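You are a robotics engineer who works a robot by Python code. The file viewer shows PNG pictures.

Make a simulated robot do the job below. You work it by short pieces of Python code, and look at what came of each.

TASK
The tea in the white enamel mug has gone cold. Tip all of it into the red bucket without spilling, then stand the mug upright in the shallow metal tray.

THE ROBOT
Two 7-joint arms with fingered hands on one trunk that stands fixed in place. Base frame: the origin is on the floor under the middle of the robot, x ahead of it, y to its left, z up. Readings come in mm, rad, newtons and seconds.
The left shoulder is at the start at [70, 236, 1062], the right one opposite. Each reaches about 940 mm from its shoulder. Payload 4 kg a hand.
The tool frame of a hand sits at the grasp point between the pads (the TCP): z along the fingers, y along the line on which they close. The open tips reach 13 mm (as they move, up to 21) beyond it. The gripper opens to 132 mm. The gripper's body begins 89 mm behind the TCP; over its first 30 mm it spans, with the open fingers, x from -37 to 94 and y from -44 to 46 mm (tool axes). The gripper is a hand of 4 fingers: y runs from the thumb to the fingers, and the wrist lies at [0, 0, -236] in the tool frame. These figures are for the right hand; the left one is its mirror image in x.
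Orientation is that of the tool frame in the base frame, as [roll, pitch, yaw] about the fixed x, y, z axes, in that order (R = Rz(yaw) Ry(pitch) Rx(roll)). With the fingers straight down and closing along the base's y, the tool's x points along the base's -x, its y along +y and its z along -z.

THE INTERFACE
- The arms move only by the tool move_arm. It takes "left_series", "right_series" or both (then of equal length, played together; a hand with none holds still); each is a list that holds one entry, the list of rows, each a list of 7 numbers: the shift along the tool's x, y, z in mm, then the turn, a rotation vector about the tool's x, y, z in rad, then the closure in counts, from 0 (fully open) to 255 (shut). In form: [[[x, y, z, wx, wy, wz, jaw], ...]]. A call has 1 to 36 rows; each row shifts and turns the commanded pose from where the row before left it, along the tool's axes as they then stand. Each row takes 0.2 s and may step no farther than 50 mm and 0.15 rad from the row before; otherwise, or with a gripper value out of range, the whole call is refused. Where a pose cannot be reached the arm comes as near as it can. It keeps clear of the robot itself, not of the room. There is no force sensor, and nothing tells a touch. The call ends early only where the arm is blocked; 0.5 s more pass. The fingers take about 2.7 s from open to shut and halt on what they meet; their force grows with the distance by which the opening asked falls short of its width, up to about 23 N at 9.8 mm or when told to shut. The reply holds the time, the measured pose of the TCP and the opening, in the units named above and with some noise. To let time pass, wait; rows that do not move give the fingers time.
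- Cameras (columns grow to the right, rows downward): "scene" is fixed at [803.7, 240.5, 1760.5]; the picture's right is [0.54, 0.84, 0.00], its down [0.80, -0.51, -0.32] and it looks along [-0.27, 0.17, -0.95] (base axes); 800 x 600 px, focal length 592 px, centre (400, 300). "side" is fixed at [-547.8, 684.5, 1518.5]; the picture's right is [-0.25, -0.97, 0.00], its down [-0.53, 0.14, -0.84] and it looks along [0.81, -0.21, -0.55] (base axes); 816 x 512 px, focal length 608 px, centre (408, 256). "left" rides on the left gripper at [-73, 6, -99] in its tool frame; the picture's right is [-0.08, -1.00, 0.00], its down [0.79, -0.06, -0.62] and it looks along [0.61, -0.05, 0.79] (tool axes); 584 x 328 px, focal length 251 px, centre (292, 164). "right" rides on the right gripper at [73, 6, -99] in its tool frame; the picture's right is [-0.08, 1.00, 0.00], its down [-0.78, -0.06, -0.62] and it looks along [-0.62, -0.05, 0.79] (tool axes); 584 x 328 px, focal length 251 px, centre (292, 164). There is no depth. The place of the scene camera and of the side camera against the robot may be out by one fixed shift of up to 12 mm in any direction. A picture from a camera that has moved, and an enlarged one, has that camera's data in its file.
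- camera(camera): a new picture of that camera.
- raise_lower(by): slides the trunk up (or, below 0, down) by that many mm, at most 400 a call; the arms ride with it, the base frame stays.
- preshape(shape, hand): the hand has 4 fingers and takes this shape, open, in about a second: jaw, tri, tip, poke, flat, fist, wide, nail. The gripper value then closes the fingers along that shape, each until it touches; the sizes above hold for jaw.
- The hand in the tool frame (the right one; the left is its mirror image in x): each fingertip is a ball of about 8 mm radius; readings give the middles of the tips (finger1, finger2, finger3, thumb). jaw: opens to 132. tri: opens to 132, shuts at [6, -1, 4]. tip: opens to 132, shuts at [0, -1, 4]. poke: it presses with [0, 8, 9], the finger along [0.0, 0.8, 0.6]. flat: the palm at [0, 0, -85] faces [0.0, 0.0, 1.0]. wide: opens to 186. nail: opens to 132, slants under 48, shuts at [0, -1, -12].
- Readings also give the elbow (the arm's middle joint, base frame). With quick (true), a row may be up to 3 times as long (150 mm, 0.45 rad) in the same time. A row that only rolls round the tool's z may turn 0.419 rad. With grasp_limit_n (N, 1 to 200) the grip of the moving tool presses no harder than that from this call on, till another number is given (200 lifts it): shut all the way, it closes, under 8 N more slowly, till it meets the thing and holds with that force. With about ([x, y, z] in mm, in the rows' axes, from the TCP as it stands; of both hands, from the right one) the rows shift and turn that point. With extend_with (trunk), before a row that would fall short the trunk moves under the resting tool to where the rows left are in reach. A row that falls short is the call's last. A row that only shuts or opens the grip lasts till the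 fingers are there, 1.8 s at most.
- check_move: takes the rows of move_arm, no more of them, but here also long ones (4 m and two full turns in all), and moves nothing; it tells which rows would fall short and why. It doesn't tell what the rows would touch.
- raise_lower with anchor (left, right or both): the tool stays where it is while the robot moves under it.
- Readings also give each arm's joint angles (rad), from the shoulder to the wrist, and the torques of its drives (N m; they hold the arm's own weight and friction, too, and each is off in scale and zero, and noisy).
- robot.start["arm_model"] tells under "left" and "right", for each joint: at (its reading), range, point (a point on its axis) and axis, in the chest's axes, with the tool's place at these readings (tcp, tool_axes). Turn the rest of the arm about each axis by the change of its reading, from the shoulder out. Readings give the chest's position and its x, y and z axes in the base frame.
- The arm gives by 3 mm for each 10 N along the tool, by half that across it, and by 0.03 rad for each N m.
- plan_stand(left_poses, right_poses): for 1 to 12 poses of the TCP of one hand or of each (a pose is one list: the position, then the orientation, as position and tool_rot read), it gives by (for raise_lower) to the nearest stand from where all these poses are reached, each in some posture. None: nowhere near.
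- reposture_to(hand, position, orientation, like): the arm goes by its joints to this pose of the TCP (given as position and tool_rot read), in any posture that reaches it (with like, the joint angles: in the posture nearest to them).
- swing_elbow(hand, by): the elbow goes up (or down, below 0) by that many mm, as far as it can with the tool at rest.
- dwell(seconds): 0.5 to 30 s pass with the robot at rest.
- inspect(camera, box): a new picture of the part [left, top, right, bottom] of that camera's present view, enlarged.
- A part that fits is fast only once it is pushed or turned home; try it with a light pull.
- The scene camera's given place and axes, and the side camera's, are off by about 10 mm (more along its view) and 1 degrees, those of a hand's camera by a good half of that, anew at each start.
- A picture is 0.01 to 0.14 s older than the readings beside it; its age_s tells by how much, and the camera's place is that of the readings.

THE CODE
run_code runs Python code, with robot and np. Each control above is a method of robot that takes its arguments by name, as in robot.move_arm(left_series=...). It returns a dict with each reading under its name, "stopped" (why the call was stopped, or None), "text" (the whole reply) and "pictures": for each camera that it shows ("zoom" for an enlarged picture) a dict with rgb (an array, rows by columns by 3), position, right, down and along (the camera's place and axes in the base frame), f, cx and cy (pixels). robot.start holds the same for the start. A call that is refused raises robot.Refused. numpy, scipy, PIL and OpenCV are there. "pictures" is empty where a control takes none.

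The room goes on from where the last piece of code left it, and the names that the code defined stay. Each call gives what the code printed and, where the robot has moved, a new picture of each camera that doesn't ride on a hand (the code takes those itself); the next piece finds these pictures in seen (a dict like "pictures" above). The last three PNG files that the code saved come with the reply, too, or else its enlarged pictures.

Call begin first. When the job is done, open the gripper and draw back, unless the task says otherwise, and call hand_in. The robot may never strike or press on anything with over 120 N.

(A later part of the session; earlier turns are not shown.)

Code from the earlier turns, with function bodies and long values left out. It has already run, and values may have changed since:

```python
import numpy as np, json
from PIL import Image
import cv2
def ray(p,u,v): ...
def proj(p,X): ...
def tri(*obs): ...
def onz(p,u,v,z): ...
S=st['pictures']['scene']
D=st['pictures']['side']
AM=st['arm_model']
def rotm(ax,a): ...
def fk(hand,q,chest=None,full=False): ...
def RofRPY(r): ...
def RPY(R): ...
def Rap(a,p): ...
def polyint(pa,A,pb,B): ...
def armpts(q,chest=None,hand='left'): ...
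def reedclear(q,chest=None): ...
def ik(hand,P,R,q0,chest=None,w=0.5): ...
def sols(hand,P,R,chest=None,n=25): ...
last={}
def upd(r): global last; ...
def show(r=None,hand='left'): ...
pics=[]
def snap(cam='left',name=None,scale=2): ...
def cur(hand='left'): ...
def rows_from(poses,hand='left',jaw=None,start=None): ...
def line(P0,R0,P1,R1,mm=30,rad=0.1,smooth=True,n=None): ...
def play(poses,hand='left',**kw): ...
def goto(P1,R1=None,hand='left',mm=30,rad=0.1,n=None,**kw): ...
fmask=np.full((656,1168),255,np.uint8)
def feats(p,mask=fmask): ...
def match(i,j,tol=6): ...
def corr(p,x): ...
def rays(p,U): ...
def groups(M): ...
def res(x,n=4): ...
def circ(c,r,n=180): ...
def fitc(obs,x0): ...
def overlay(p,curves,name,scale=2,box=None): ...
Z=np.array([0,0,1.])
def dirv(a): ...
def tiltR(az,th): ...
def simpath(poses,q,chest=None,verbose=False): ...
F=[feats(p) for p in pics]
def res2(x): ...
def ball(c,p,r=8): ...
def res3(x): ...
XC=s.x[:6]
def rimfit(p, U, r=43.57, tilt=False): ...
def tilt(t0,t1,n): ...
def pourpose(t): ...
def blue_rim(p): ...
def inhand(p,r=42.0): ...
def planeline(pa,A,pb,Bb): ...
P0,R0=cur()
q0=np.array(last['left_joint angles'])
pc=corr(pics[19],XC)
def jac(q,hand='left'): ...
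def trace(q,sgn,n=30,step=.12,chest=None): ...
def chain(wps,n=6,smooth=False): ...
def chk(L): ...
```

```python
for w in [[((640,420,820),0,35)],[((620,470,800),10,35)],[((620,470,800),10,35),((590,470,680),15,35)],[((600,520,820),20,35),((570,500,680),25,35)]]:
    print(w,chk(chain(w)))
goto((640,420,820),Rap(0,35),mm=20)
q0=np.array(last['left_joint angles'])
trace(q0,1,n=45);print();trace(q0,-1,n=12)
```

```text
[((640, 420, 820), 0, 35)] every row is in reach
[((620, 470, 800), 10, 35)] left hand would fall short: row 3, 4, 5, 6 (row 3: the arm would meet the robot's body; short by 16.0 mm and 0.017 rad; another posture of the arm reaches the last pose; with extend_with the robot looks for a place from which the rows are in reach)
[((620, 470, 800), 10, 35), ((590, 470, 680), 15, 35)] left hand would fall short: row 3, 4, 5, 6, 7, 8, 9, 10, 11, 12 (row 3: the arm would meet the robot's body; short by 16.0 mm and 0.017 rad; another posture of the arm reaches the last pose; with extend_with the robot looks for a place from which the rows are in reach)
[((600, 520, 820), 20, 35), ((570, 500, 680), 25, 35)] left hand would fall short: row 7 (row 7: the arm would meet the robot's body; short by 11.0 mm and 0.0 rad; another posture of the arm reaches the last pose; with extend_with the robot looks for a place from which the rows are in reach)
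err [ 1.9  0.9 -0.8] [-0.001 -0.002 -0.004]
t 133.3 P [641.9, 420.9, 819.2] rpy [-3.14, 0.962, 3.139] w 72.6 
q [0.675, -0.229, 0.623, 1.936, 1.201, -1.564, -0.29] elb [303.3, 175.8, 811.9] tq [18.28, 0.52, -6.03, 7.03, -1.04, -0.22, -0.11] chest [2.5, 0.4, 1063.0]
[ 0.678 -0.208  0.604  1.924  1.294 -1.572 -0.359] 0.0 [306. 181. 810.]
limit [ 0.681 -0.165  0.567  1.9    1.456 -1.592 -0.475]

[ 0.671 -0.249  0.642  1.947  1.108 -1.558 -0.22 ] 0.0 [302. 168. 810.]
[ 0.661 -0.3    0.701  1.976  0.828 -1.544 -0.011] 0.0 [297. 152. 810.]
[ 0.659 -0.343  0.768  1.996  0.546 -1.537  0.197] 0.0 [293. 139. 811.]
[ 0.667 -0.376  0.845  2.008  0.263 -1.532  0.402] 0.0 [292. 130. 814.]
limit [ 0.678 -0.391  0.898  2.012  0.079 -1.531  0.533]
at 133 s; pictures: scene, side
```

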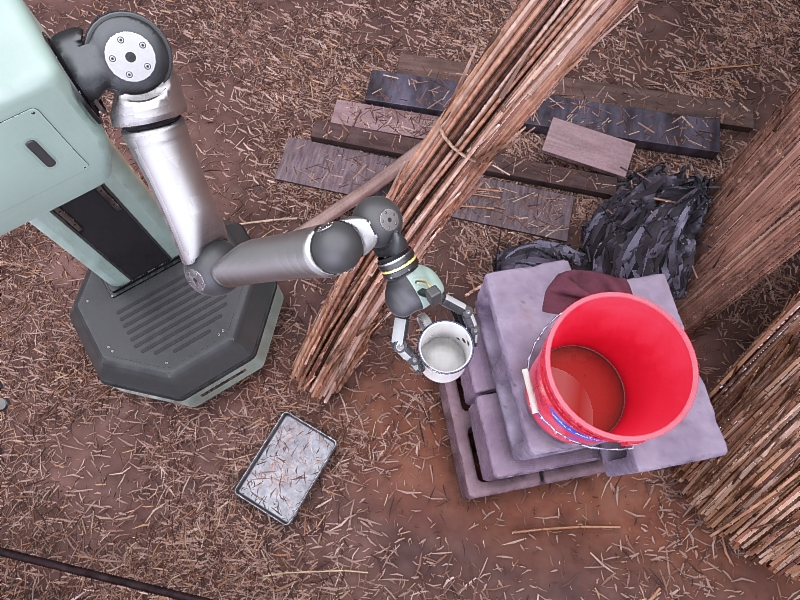

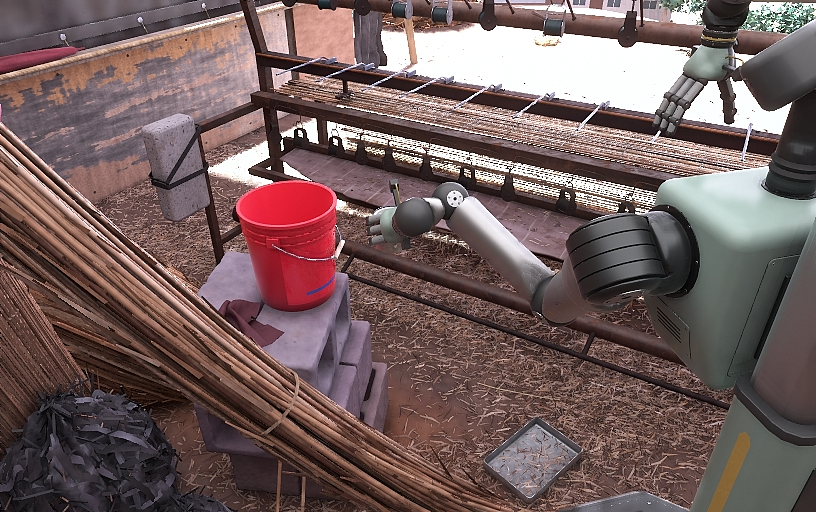

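```python
for w in [[((590,560,880),40,33)],[((590,560,880),40,33),((540,520,720),45,33)],[((620,540,900),20,33),((570,620,900),45,33),((520,580,740),45,33)],[((570,520,840),45,30),((530,480,680),45,33)]]:
    L=chain(w);print(w,chk(L));Q,mm,me=simpath(L,q0);print('   ',Q[-1],me)
```

```text
[((590, 560, 880), 40, 33)] every row is in reach
    [ 0.758 -0.115  0.542  1.953  1.394 -1.046 -0.014] 0.014351171764070763
[((590, 560, 880), 40, 33), ((540, 520, 720), 45, 33)] every row is in reach
    [ 0.291 -0.391  0.638  2.038  0.645 -0.827  0.742] 0.03626888931014714
[((620, 540, 900), 20, 33), ((570, 620, 900), 45, 33), ((520, 580, 740), 45, 33)] every row is in reach
    [ 0.163 -0.103  0.573  2.042  0.578 -1.031  1.035] 0.08213198285626518
[((570, 520, 840), 45, 30), ((530, 480, 680), 45, 33)] left hand would fall short: row 2, 3, 4, 5, 6, 7, 8, 9, 10, 11, 12 (row 2: the arm would meet the robot's body; short by 20.0 mm and 0.122 rad; another posture of the arm reaches the last pose; with extend_with the robot looks for a place from which the rows are in reach)
    [ 0.105 -0.391  0.483  2.029  0.634 -0.729  0.923] 0.07563526734863242
at 133 s; pictures: scene, side
```

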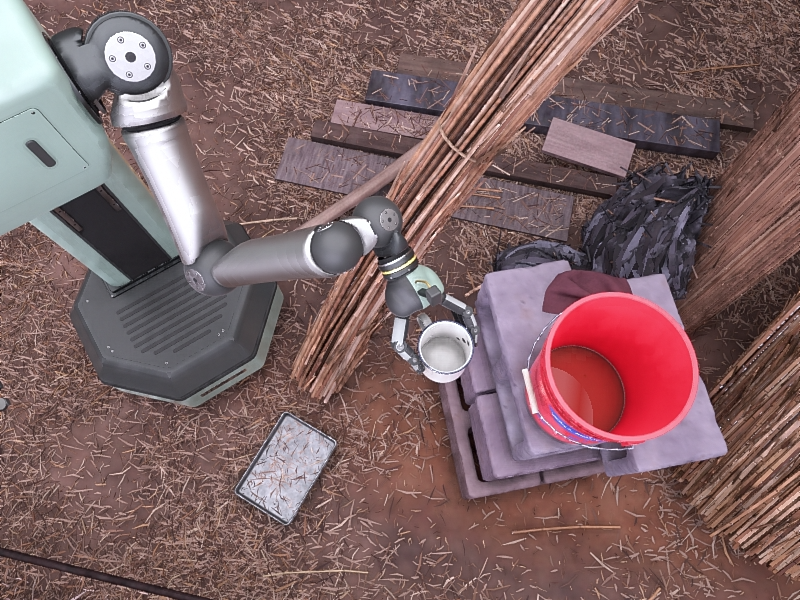

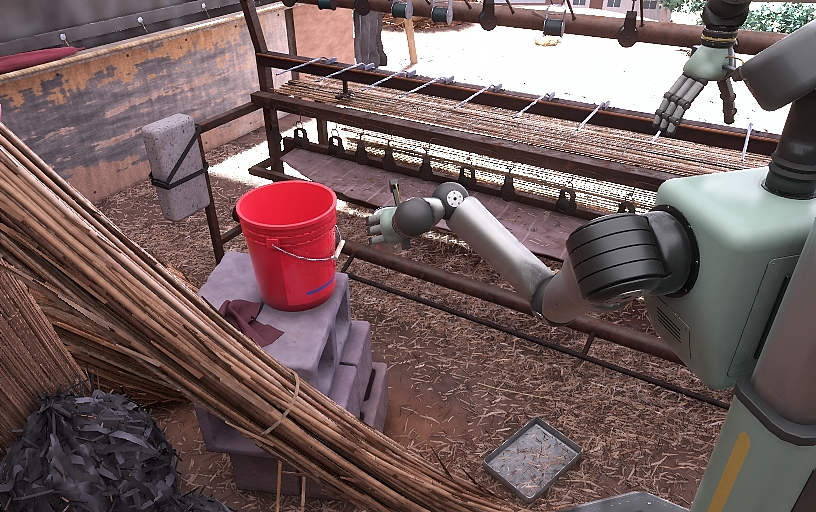

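```python
goto((585,560,880),Rap(40,34),mm=20)
goto((530,570,730),Rap(45,34),mm=20)
q0=np.array(last['left_joint angles'])
trace(q0,1,n=36)
```

```text
err [ 0.5 -0.5  0.3] [ 0.002  0.    -0.003]
t 137.0 P [585.5, 559.5, 880.3] rpy [3.139, 0.978, -2.449] w 72.3 
q [0.368, 0.656, -0.089, 1.979, 1.379, -1.571, 0.997] elb [200.0, 447.6, 817.1] tq [13.85, 8.69, 6.13, 7.03, -0.55, 0.88, -0.14] chest [3.8, 1.6, 1062.1]
err [-1.3 -0.2 -0.5] [-0.001  0.004 -0.   ]
t 140.5 P [528.7, 569.8, 729.5] rpy [3.137, 0.974, -2.36] w 72.3 
q [0.084, 0.016, 0.435, 2.016, 0.646, -1.056, 1.173] elb [126.7, 251.8, 720.9] tq [10.52, 4.55, -0.31, 9.76, -0.64, 1.0, -0.04] chest [2.6, 2.3, 1062.3]
[ 0.047  0.076  0.392  2.016  0.642 -1.075  1.258] 0.0 [116. 274. 718.]
[-0.05   0.255  0.288  2.019  0.598 -1.127  1.526] 0.0 [ 84. 332. 727.]
[-0.128  0.422  0.218  2.024  0.505 -1.17   1.808] 0.0 [ 61. 384. 746.]
[-0.192  0.571  0.178  2.03   0.371 -1.199  2.095] 0.0 [ 46. 428. 772.]
[-0.242  0.705  0.158  2.035  0.209 -1.216  2.381] 0.0 [ 38. 464. 800.]
[-0.279  0.831  0.146  2.037  0.033 -1.223  2.666] 0.0 [ 37. 495. 831.]
[-0.301  0.957  0.127  2.036 -0.145 -1.22   2.951] 0.0 [ 42. 522. 865.]
limit [-0.303  0.976  0.122  2.035 -0.17  -1.219  2.992]
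at 141 s; pictures: scene, side
```

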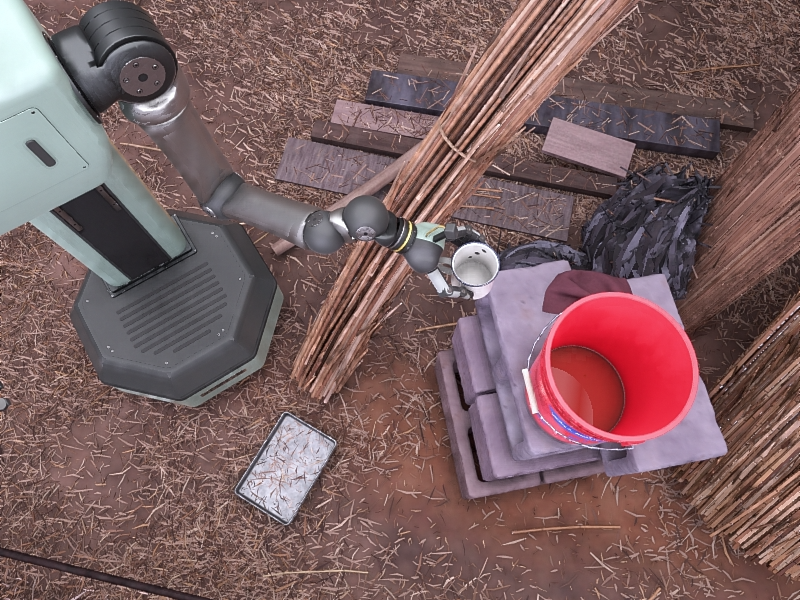

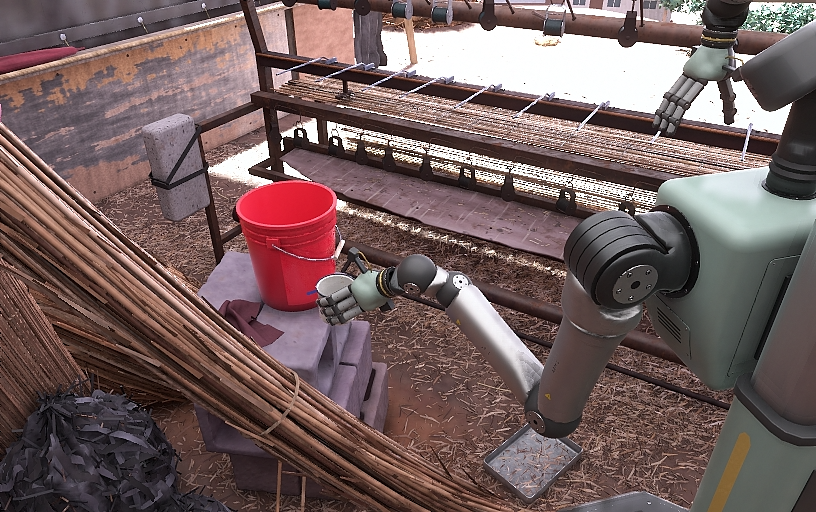

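```python
for w in [[((540,420,600),30,35),((560,250,480),5,35),((548,24,420),-20,35)],
          [((520,450,560),30,35),((560,300,440),0,35),((548,24,400),-30,35)],
          [((520,450,600),20,35),((580,300,460),-20,35),((548,24,400),-40,35)]]:
    L=chain(w);print(w,chk(L));Q,mm,me=simpath(L,q0);print('   ',Q[5],Q[11],Q[-1],me)
```

```text
[((540, 420, 600), 30, 35), ((560, 250, 480), 5, 35), ((548, 24, 420), -20, 35)] every row is in reach
    [-0.152 -0.208  0.331  1.928  0.286 -0.719  1.352] [-0.214 -0.194  0.185  1.605 -0.029 -0.409  1.384] [-0.141 -0.242 -0.061  1.278 -0.115 -0.248  1.21 ] 0.0171350155412306
[((520, 450, 560), 30, 35), ((560, 300, 440), 0, 35), ((548, 24, 400), -30, 35)] every row is in reach
    [-0.176 -0.201  0.458  1.843  0.106 -0.628  1.447] [-0.15  -0.089  0.329  1.429 -0.27  -0.322  1.43 ] [-0.067 -0.178  0.006  1.164 -0.331 -0.249  1.178] 0.029131980303340525
[((520, 450, 600), 20, 35), ((580, 300, 460), -20, 35), ((548, 24, 400), -40, 35)] every row is in reach
    [-0.15  -0.21   0.637  1.949 -0.291 -0.76   1.527] [-0.011  0.029  0.491  1.306 -0.752 -0.405  1.382] [ 0.004 -0.182  0.16   1.092 -0.569 -0.34   1.051] 0.0440873694559064
at 141 s; pictures: scene, side
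```

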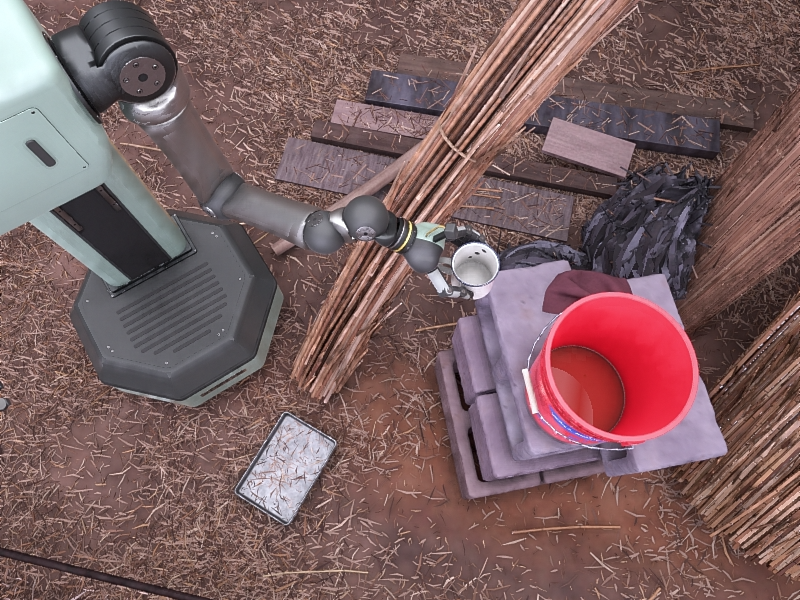

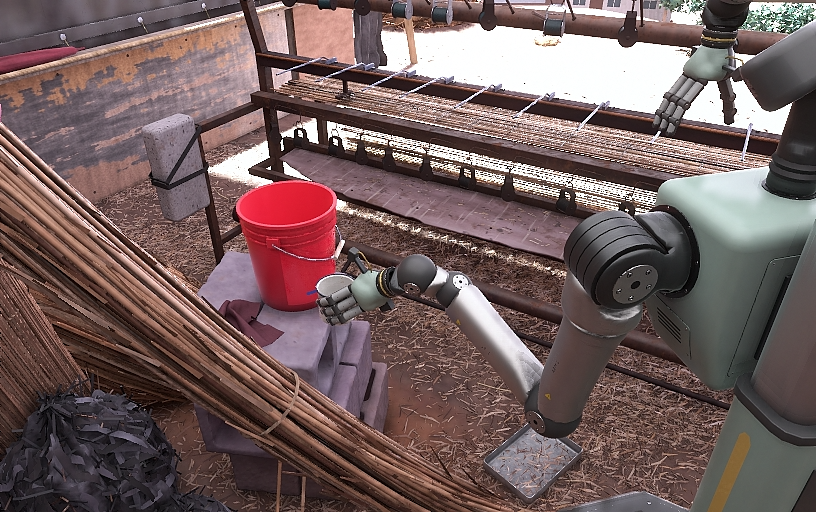

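```python
for P1,a in [((540,420,600),30),((560,250,480),5),((548,24,420),-20)]:
    goto(P1,Rap(a,35.5),mm=25)
    if np.linalg.norm(cur()[0]-P1)>10: break
    p=snap('left','a.png' if a==5 else 'b.png');print(inhand(p))
print(reedclear(last['left_joint angles'],np.array(last['chest position'])-Z*370))
```

```text
err [ 2.2 -0.9 -0.3] [ 0.002 -0.001  0.004]
t 143.6 P [542.2, 419.1, 599.7] rpy [3.139, 0.953, -2.616] w 72.3 
q [-0.166, -0.161, 0.281, 1.927, 0.33, -0.733, 1.388] elb [43.9, 188.8, 718.1] tq [7.02, 0.1, -1.48, 11.13, -0.19, 1.0, -0.1] chest [2.4, 1.9, 1062.4]
pic 20 [506.2 404.6 716.4]
(array([-29.1,  -0.9, -17.3]), array([-7.1, -0.8]), np.float64(0.07))
err [ 0.1 -0.3  1.1] [-0.003 -0.005 -0.002]
t 146.8 P [560.1, 249.7, 481.1] rpy [-3.136, 0.956, -3.052] w 72.2 
q [-0.225, -0.14, 0.127, 1.614, 0.0, -0.417, 1.445] elb [23.4, 192.3, 717.8] tq [7.05, -1.81, -1.23, 10.64, -0.14, 0.91, -0.09] chest [3.1, -0.3, 1062.4]
pic 21 [521.  252.3 597.3]
(array([-28.5,  -1.2, -17.4]), array([-7.8, -0.9]), np.float64(0.07))
err [-0.4  2.2 -1.2] [ 0.004  0.005 -0.   ]
t 150.9 P [547.6, 26.2, 418.8] rpy [3.139, 0.945, 2.79] w 72.2 
q [-0.131, -0.164, -0.175, 1.285, -0.049, -0.258, 1.321] elb [54.8, 173.7, 719.6] tq [7.09, -5.07, -1.95, 9.99, -0.59, 0.92, -0.01] chest [3.2, -0.8, 1062.7]
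pic 22 [515.8  42.4 534.8]
(array([-29. ,  -2.2, -15.5]), array([-8.5, -1. ]), np.float64(0.06))
229.98051548590317
at 151 s; pictures: scene, side, a.png, b.png
```

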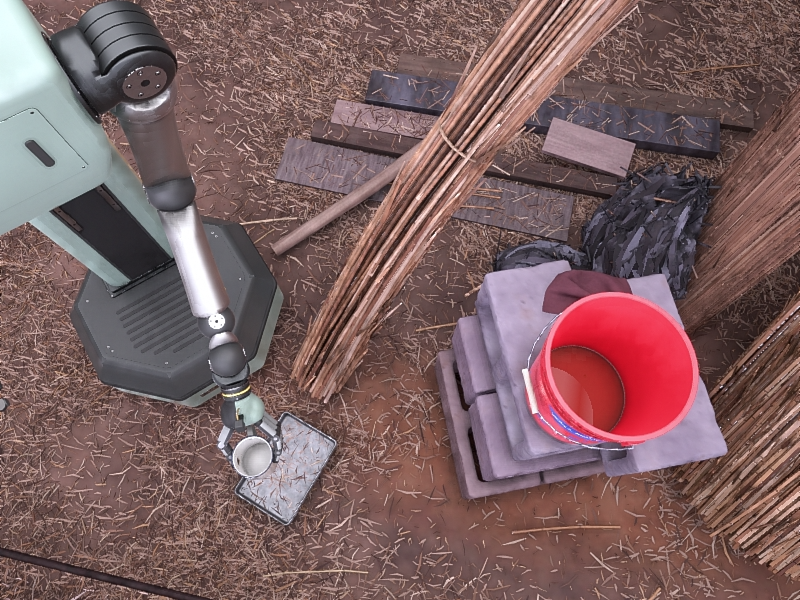

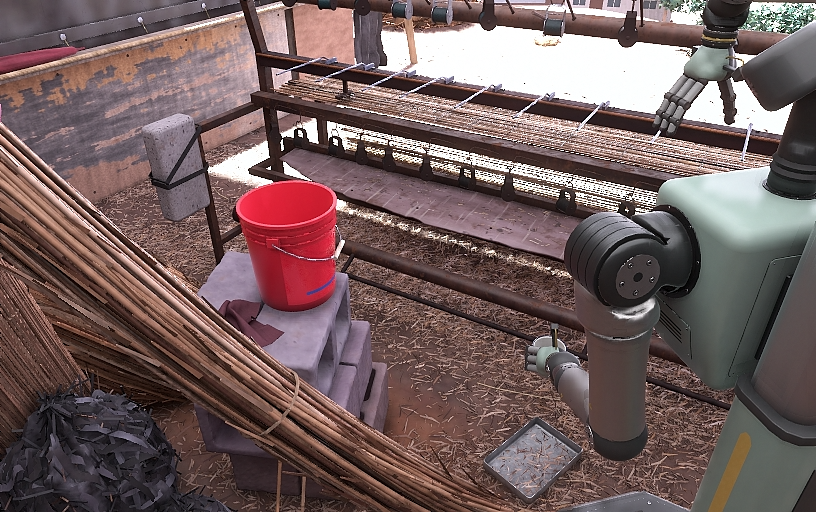

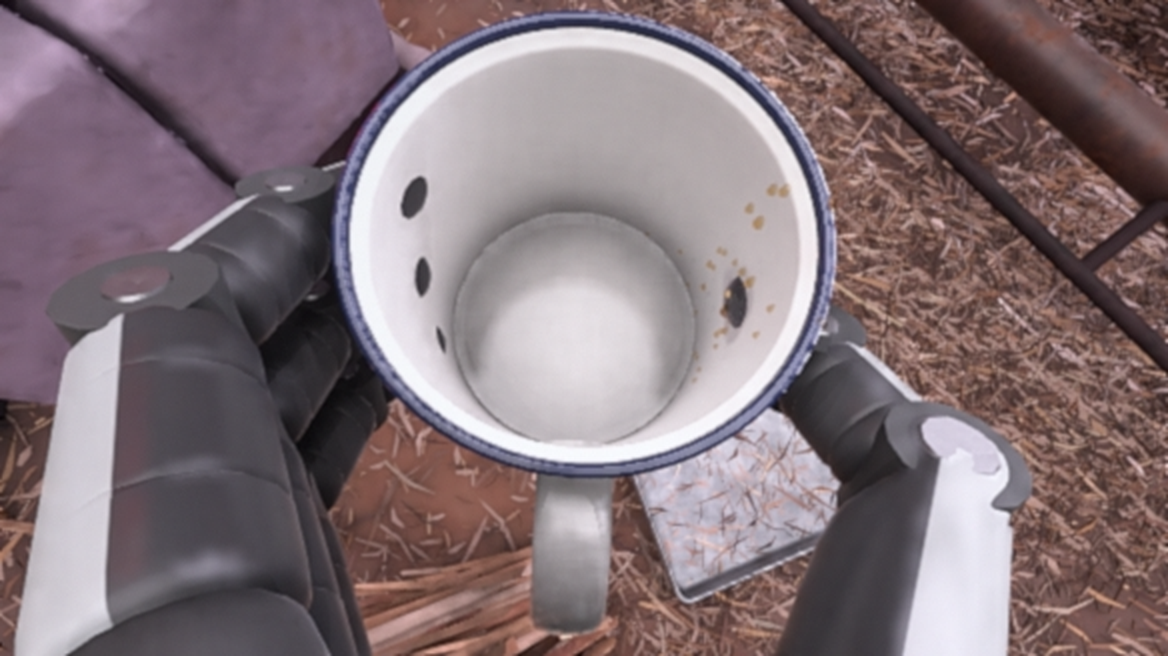

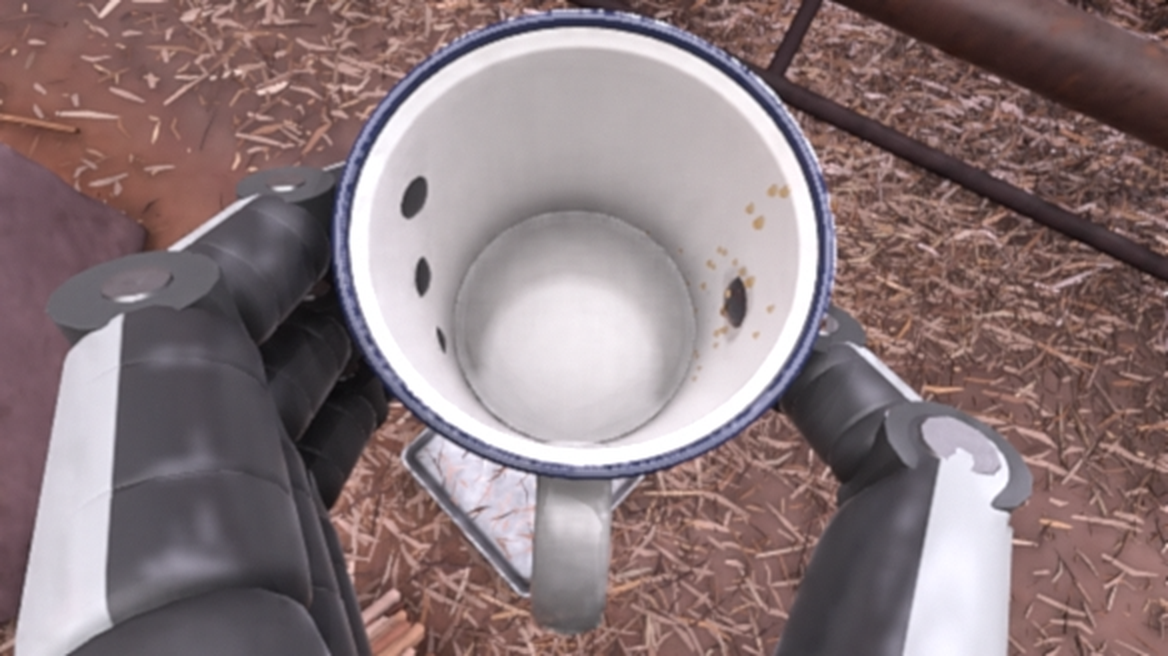

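```python
c19,c21,c22=[corr(pics[i],XC) for i in (19,21,22)]
print(tri((c19,677/2,574/2),(c21,683/2,601/2),(c22,529/2,598/2)),tri((c19,624/2,478/2),(c22,402/2,458/2)))
goto((546,24,430),Rap(-20,39),mm=15)
r=upd(robot.raise_lower(by=-300));show();show(hand='right')
p=snap('left','a.png');print(inhand(p))
Image.fromarray(robot.inspect(camera='scene',box=[200,380,380,540])['pictures']['zoom']['rgb']).save('b.png')
snap('right','c.png')
```

```text
(array([409.801,  93.099,  27.195]), [1.4, 0.8, 1.0]) (array([564.558, 175.832,  22.551]), [0.8, 0.8])
err [ 0.9  0.9 -0.1] [-0.001 -0.003 -0.   ]
t 151.8 P [546.9, 24.9, 429.9] rpy [3.141, 0.893, 2.792] w 72.2 
q [-0.136, -0.134, -0.243, 1.356, 0.009, -0.368, 1.365] elb [53.0, 182.5, 717.3] tq [7.95, -5.77, -2.26, 9.6, -0.39, 0.95, -0.1] chest [2.4, -1.0, 1062.5]
t 156.0 P [547.6, 24.1, 130.8] rpy [3.138, 0.895, 2.791] w 72.2 
q [-0.133, -0.122, -0.257, 1.354, 0.014, -0.365, 1.381] elb [54.9, 183.9, 417.7] tq [8.28, -6.14, -2.04, 9.93, -0.4, 0.98, -0.04] chest [1.7, 0.2, 763.0]
t 156.0 P [448.0, -162.0, 789.7] rpy [-3.14, -0.002, -3.141] w 131.6 
q [2.834, 0.367, -2.297, 1.784, -1.283, 1.079, 1.126] elb [190.9, -338.3, 1071.4] tq [13.18, 0.4, 5.49, -5.91, 0.1, -0.06, -0.07] chest [1.7, 0.2, 763.0]
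pic 23 [518.6  39.7 249.8]
(array([-28.2,  -1.7, -18.7]), array([-8.5, -1. ]), np.float64(0.07))
pic 24 [ 374.5 -156.   886.2]
at 156 s; pictures: scene, side, a.png, b.png, c.png
```

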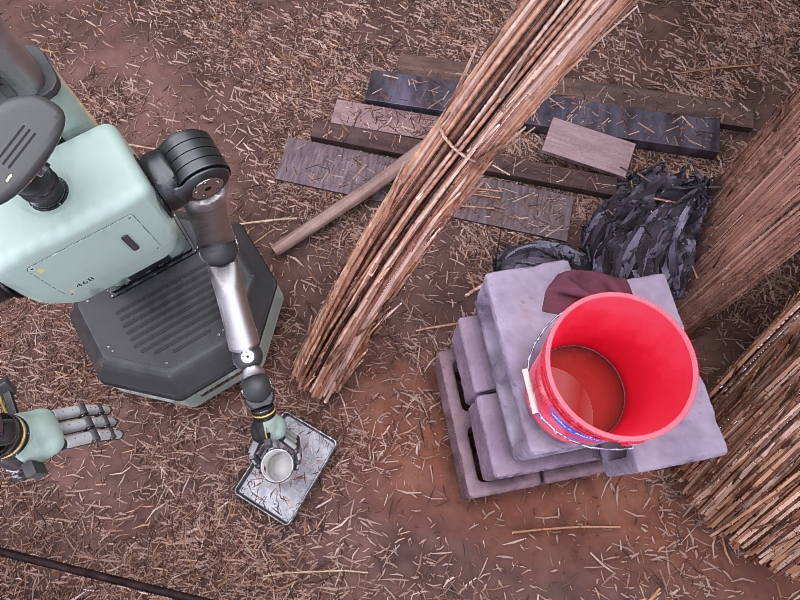

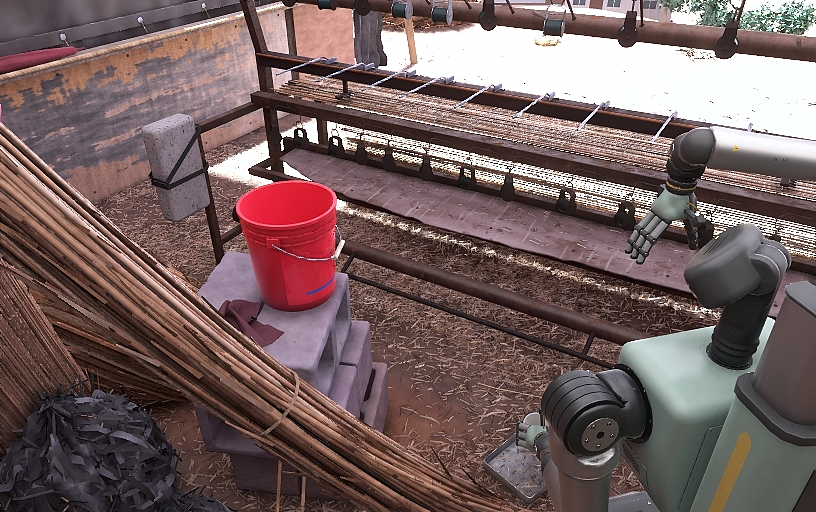

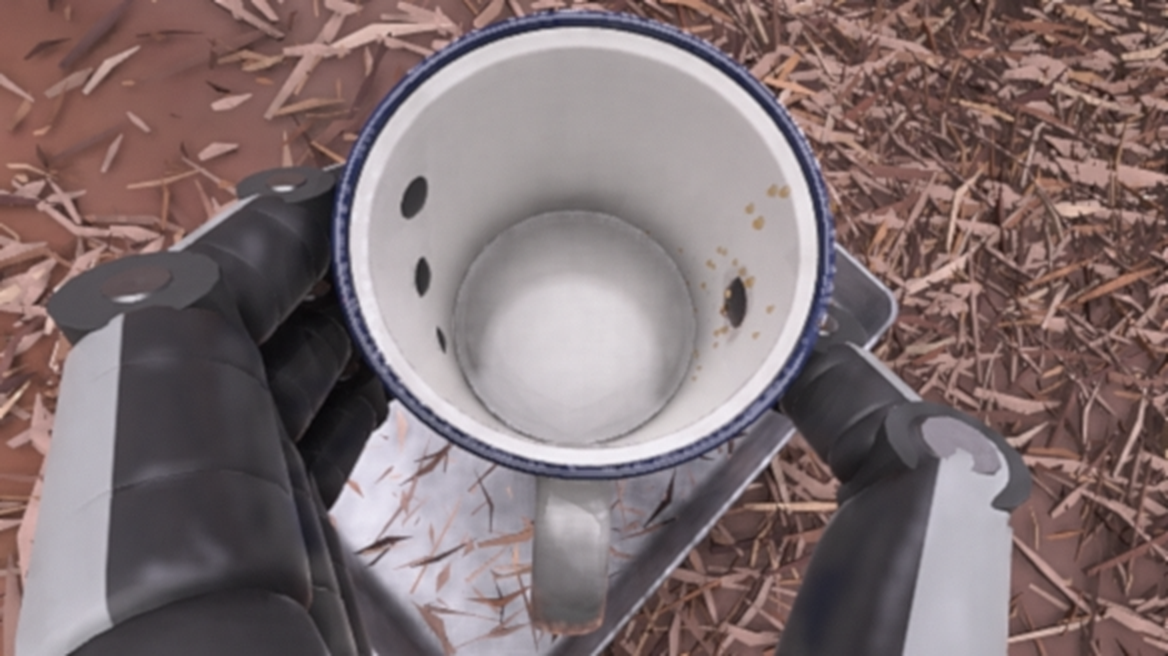

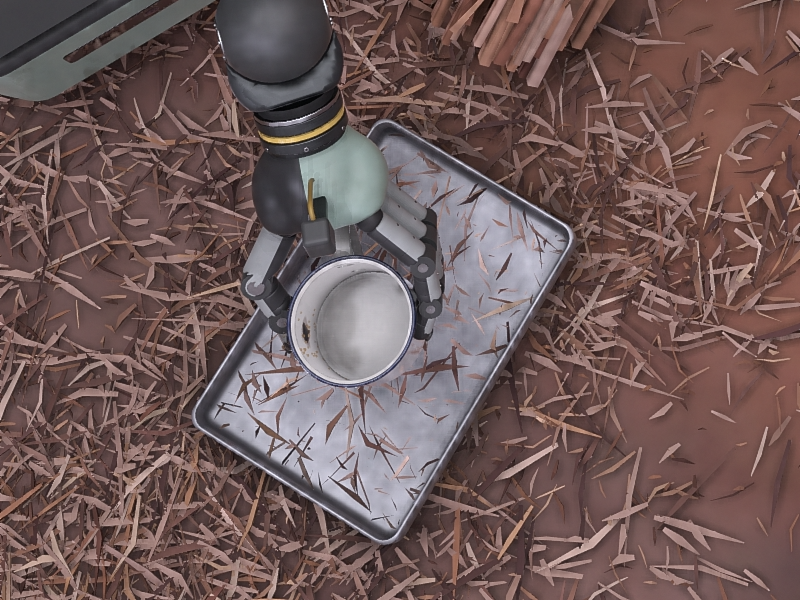

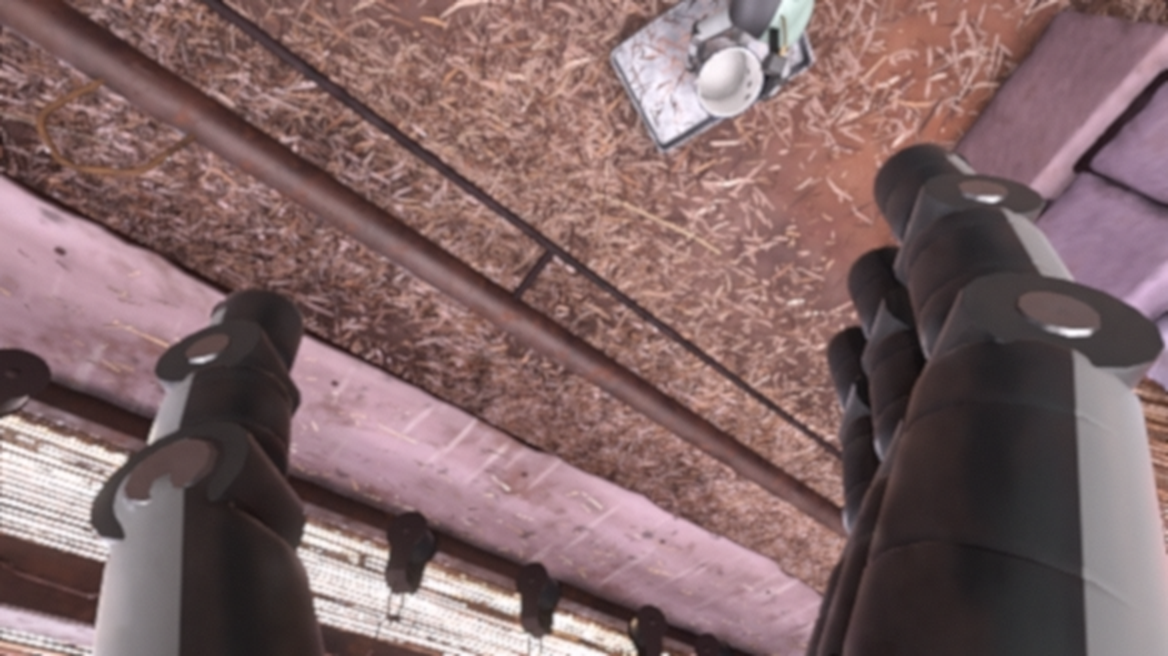

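```python
r=upd(robot.raise_lower(by=-40))
goto((543,27,72),Rap(-20,39),mm=6)
p=snap('left','a.png');print(inhand(p))
m2=fmask.copy();cv2.ellipse(m2,(584,243),(265,245),0,0,360,0,-1);m2[460:,520:625]=0
cv2.fillPoly(m2,[np.array([(230,160),(350,150),(400,400),(335,520)]),np.array([(770,400),(820,300),(870,310),(1040,470),(1020,656),(770,656),(830,490)])],0)
while len(F)<len(pics): F.append(None)
for i in (21,22,23,25): F[i]=feats(pics[i],m2)
for i,j in((22,23),(23,25),(21,23)):
    mm_=match(i,j,10)
    X=np.array([tri((corr(pics[i],XC),*u),(corr(pics[j],XC),*v))[0] for _,_,u,v,_ in mm_])
    if len(X)==0: continue
    ins=(abs((X-[544,24,0])@dirv(28))<80)&(abs((X-[544,24,0])@dirv(-62))<118)
    print(i,j,len(X),np.percentile(X[:,2],[10,50,90]).round(1),'in tray',np.sort(X[ins,2]).round(1))
Image.fromarray(robot.inspect(camera='scene',box=[220,400,360,530])['pictures']['zoom']['rgb']).save('b.png')
Image.fromarray(robot.inspect(camera='side',box=[460,400,600,510])['pictures']['zoom']['rgb']).save('c.png')
```

```text
err [ 2.3 -2.7 49.2] [-0.001 -0.005  0.002]
t 157.5 P [545.3, 24.3, 121.2] rpy [3.14, 0.895, 2.793] w 72.2 
q [-0.129, -0.122, -0.255, 1.344, 0.012, -0.358, 1.381] elb [57.7, 185.5, 414.1] tq [7.59, -5.18, -1.96, 9.81, -0.36, 0.95, -0.09] chest [2.2, -0.3, 755.3]
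pic 25 [518.   38.7 240.1]
(array([-29.2,  -2.3, -17.1]), array([-8.5, -0.9]), np.float64(0.07))
22 23 7 [  1.2  15.5 302.2] in tray [ 15.5  18.2 301.6 303. ]
23 25 925 [-32.1   5.5  24.3] in tray [-132.7 -130.1 -110.1 -105.1  -93.2  -93.2  -84.7  -72.4  -56.8  -56.4  -54.2  -44.3  -42.9  -42.3  -22.4  -18.5  -17.1  -14.1  -14.1  -11.5   -7.3
    1.9   12.8   22.1   27.2   36.    66.2   75.    81.8   86.2   89.    90.8   94.8  100.8  108.6  109.3  112.9  117.7]
21 23 10 [6.7 7.6 8.2] in tray []
at 158 s; pictures: scene, side, a.png, b.png, c.png
```

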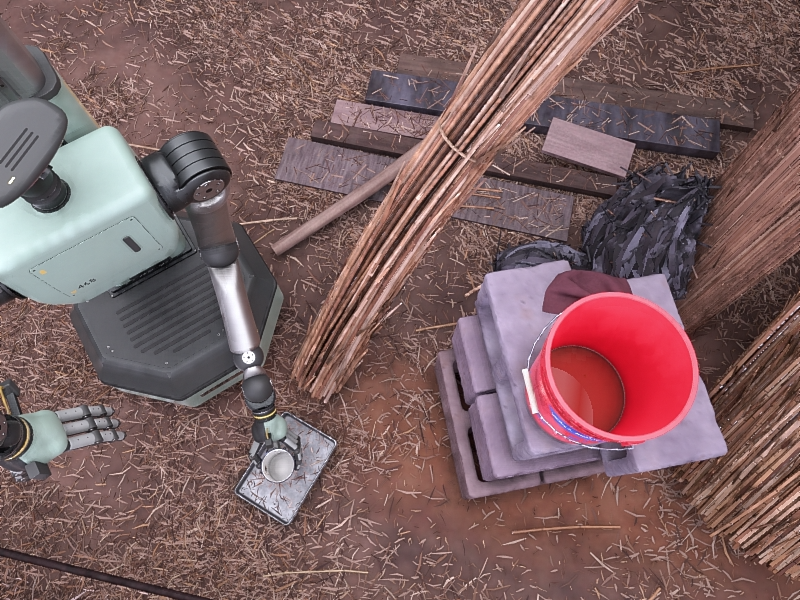

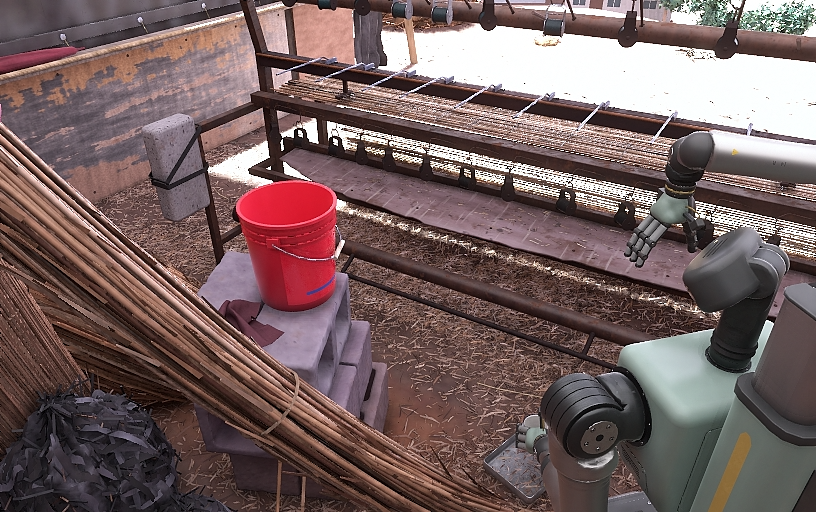

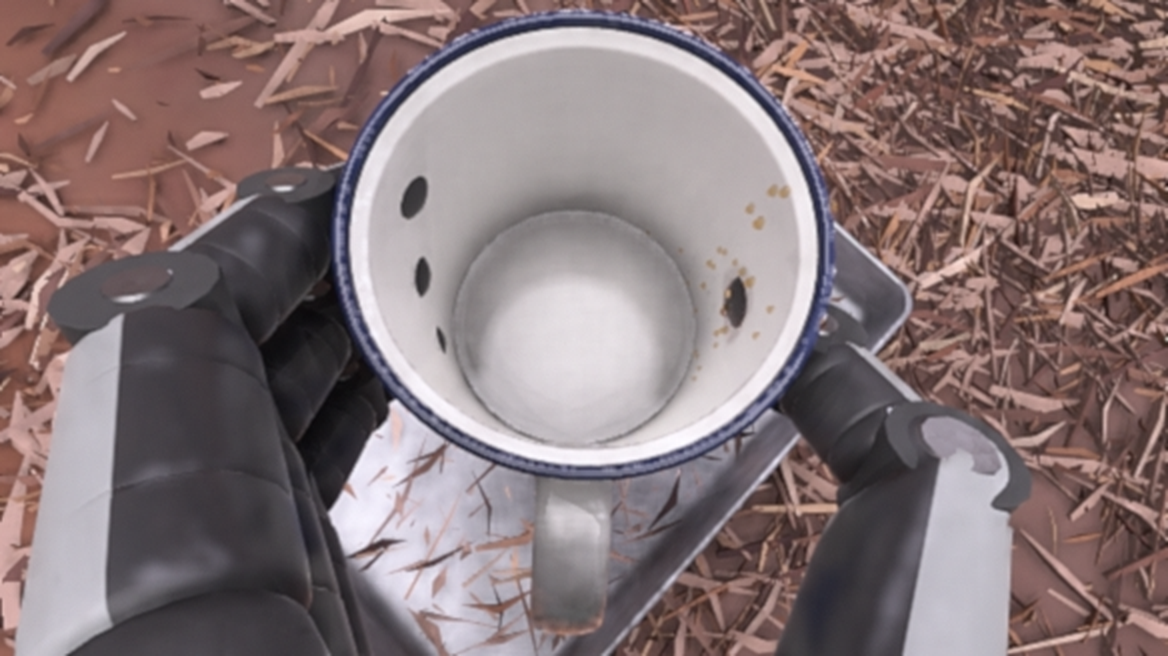

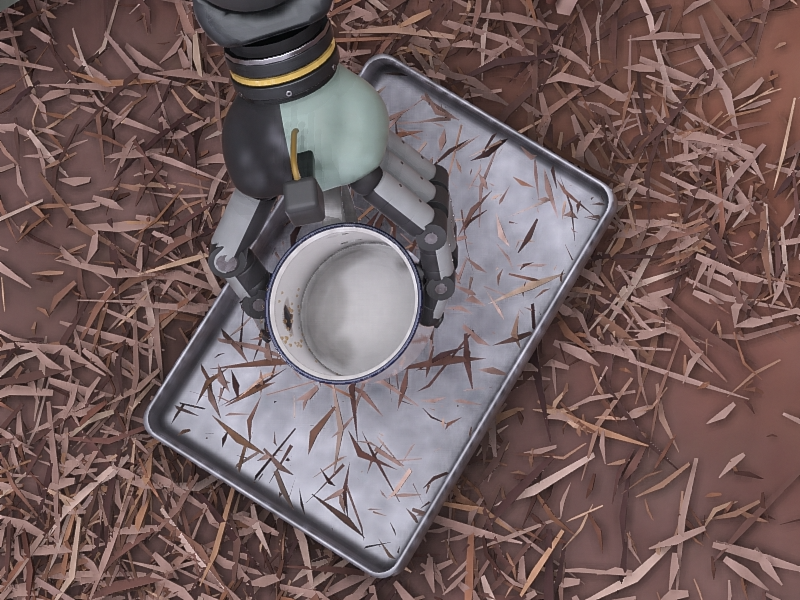

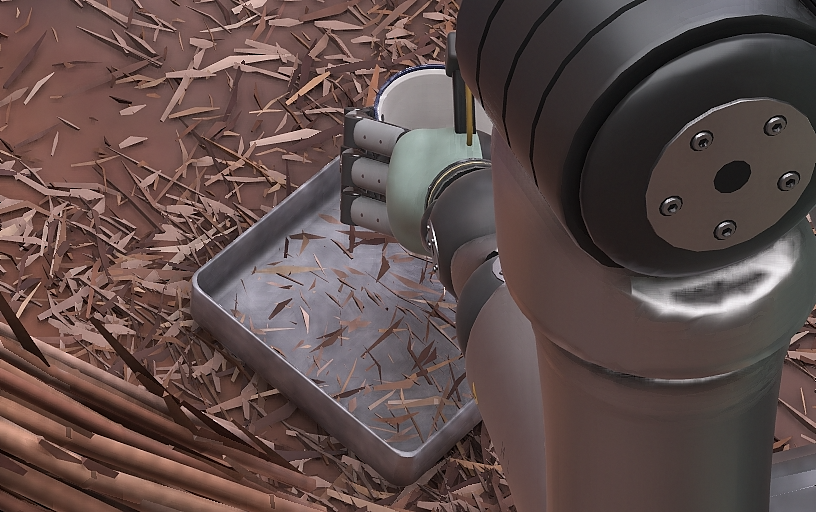

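```python
print(r['text'][:120],'|',r['text'][-200:],r['stopped'])
for w in [[((543,27,48),-20,39)],[((560,20,125),-40,39),((560,20,48),-40,39)],[((560,10,125),-55,39),((560,10,48),-55,39)],[((575,15,125),-30,39),((575,15,48),-30,39)],[((550,20,130),-62,39),((550,20,48),-62,39)]]:
    L=chain(w);Q,mm,me=simpath(L,np.array(last['left_joint angles']),last['chest position']);print(w,chk(L));print('   ',Q[-1],round(reedclear(Q[-1],last['chest position'])),fk('left',Q[-1],last['chest position'],True)[2][3:6].round().ravel())
```

```text
t: 156.7
left_position: [546.5, 25.1, 122.9]
left_tool_rot: [3.138, 0.895, 2.791]
left_width: 72.2
left_shape: jaw
left_ | .14]
right_elbow: [190.9, -340.9, 1069.1]
trunk travel left (down, up): [-234.0, 706.0]
chest position: [2.1, -0.3, 755.3]
chest axes: [[1.0, 0.0, -0.0023], [0.0, 1.0, 0.0005], [0.0023, -0.0005, 1.0]] None
[((543, 27, 48), -20, 39)] left hand would fall short: row 1, 2, 3, 4, 5, 6 (row 1: the arm would meet the robot's body; short by 12.0 mm and 0.0 rad; no clear posture reaches the last pose from here; it does with the tool turned by [-0.157, 0.052, -0.209] rad about the base axes; with extend_with the robot looks for a place from which the rows are in reach)
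    [-0.01  -0.126 -0.23   0.993 -0.013 -0.13   1.401] 232 [ 97. 183. 412. 307. 111. 238. 370.  90. 197.]
[((560, 20, 125), -40, 39), ((560, 20, 48), -40, 39)] every row is in reach
    [ 0.157 -0.001 -0.247  0.839 -0.376 -0.134  1.355] 185 [154. 225. 417. 367. 179. 238. 419. 138. 197.]
[((560, 10, 125), -55, 39), ((560, 10, 48), -55, 39)] every row is in reach
    [ 0.35   0.044 -0.311  0.577 -0.613 -0.057  1.262] 179 [217. 239. 439. 417. 212. 243. 455. 161. 197.]
[((575, 15, 125), -30, 39), ((575, 15, 48), -30, 39)] every row is in reach
    [ 0.14  -0.08  -0.233  0.837 -0.19  -0.126  1.38 ] 217 [148. 198. 417. 357. 139. 238. 416. 107. 197.]
[((550, 20, 130), -62, 39), ((550, 20, 48), -62, 39)] every row is in reach
    [ 0.445  0.074 -0.371  0.43  -0.729  0.012  1.204] 175 [246. 248. 455. 436. 236. 247. 464. 182. 197.]
at 158 s; pictures: scene, side
```

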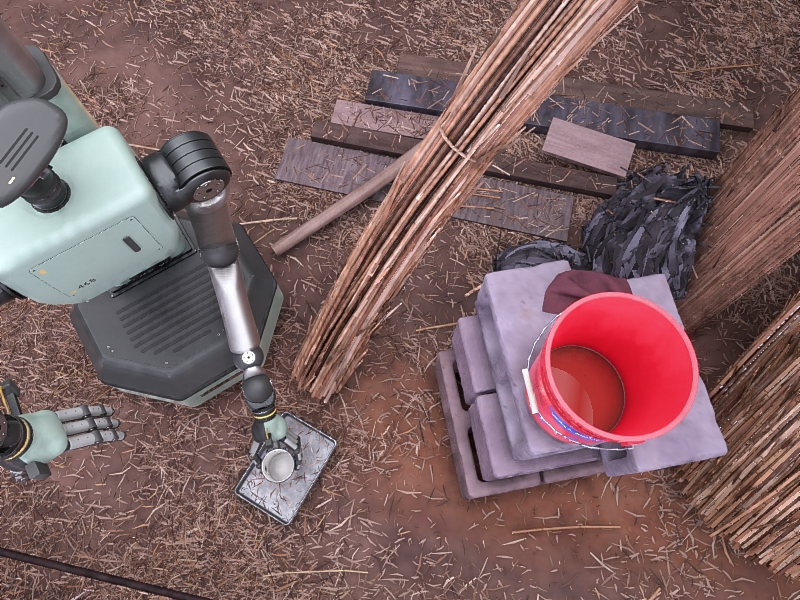

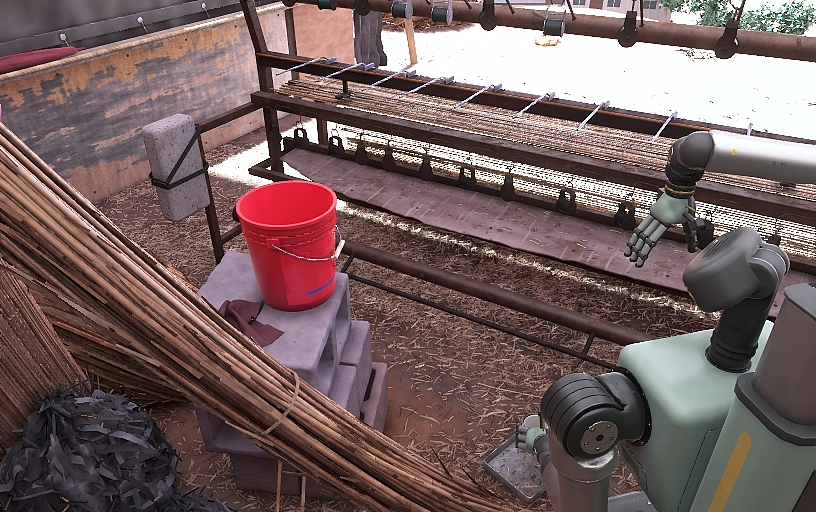

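```python
w=[((563,2,125),-35,39),((563,2,42),-35,39)];t=chk(chain(w));print(t)
if 'short' not in t:
    goto((563,2,125),Rap(-35,39),mm=10,rad=.06);snap('left')
    goto((563,2,70),Rap(-35,39),mm=10)
    p=snap('left','a.png');print(inhand(p),reedclear(last['left_joint angles'],last['chest position']))
    F+= [feats(pics[i],m2) for i in (26,27)]
    for i,j in((26,27),(25,27),(23,27)):
        mm_=match(i,j,10)
        X=np.array([tri((corr(pics[i],XC),*u),(corr(pics[j],XC),*v))[0] for _,_,u,v,_ in mm_])
        if len(X)==0: continue
        ins=(abs((X-[544,24,0])@dirv(28))<80)&(abs((X-[544,24,0])@dirv(-62))<118)
        print(i,j,len(X),np.percentile(X[:,2],[10,50,90]).round(1),'in tray',np.sort(X[ins,2]).round(1))
    Image.fromarray(robot.inspect(camera='scene',box=[220,400,360,530])['pictures']['zoom']['rgb']).save('b.png')
    Image.fromarray(robot.inspect(camera='side',box=[460,400,600,510])['pictures']['zoom']['rgb']).save('c.png')
```

```text
every row is in reach
err [-0.7  0.8  0.2] [-0.001  0.001  0.001]
t 159.4 P [562.3, 2.8, 125.2] rpy [-3.139, 0.89, 2.534] w 72.2 
q [-0.007, -0.042, -0.246, 1.265, -0.276, -0.407, 1.415] elb [99.4, 214.7, 411.7] tq [9.69, -4.58, -0.43, 10.25, -0.32, 0.84, 0.01] chest [2.3, -0.2, 755.3]
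pic 26 [540.9  24.3 244.6]
err [-0.4 -0.8 -1.7] [-0.002  0.002  0.002]
t 161.3 P [562.6, 1.2, 68.3] rpy [-3.137, 0.89, 2.536] w 72.2 
q [0.084, -0.063, -0.241, 0.983, -0.26, -0.223, 1.365] elb [129.9, 206.0, 415.3] tq [10.69, -3.78, -0.35, 9.61, -0.38, 1.02, 0.0] chest [2.4, -0.2, 755.3]
pic 27 [542.4  23.2 188.9]
(array([-30.6,  -0.4, -17.7]), array([-8.9, -0.9]), np.float64(0.06)) 223.29747585849472
26 27 269 [-0.5  2.3  5.8] in tray [-15.3 -11.7  -8.1  -8.1  -7.9  -7.6  -6.9  -5.2  -2.9  -0.7  -0.2   0.2   1.3   1.5   1.5   1.5   2.2   3.2   4.6   6.2   6.9   6.9   7.5   8.
   8.5   8.7   8.7   9.7   9.8  10.   22.1]
25 27 333 [-10.2  -2.8   9.3] in tray [ 6.   8.5  8.7  8.8  9.   9.4 10.7 11.1 11.8 12.2 13.1]
23 27 254 [-1.4  1.6  5.6] in tray [ 6.2  7.   7.6  7.9  8.   8.   8.2  8.3  8.4  8.4  8.9  9.2  9.2  9.7 11.1]
at 161 s; pictures: scene, side, a.png, b.png, c.png
```

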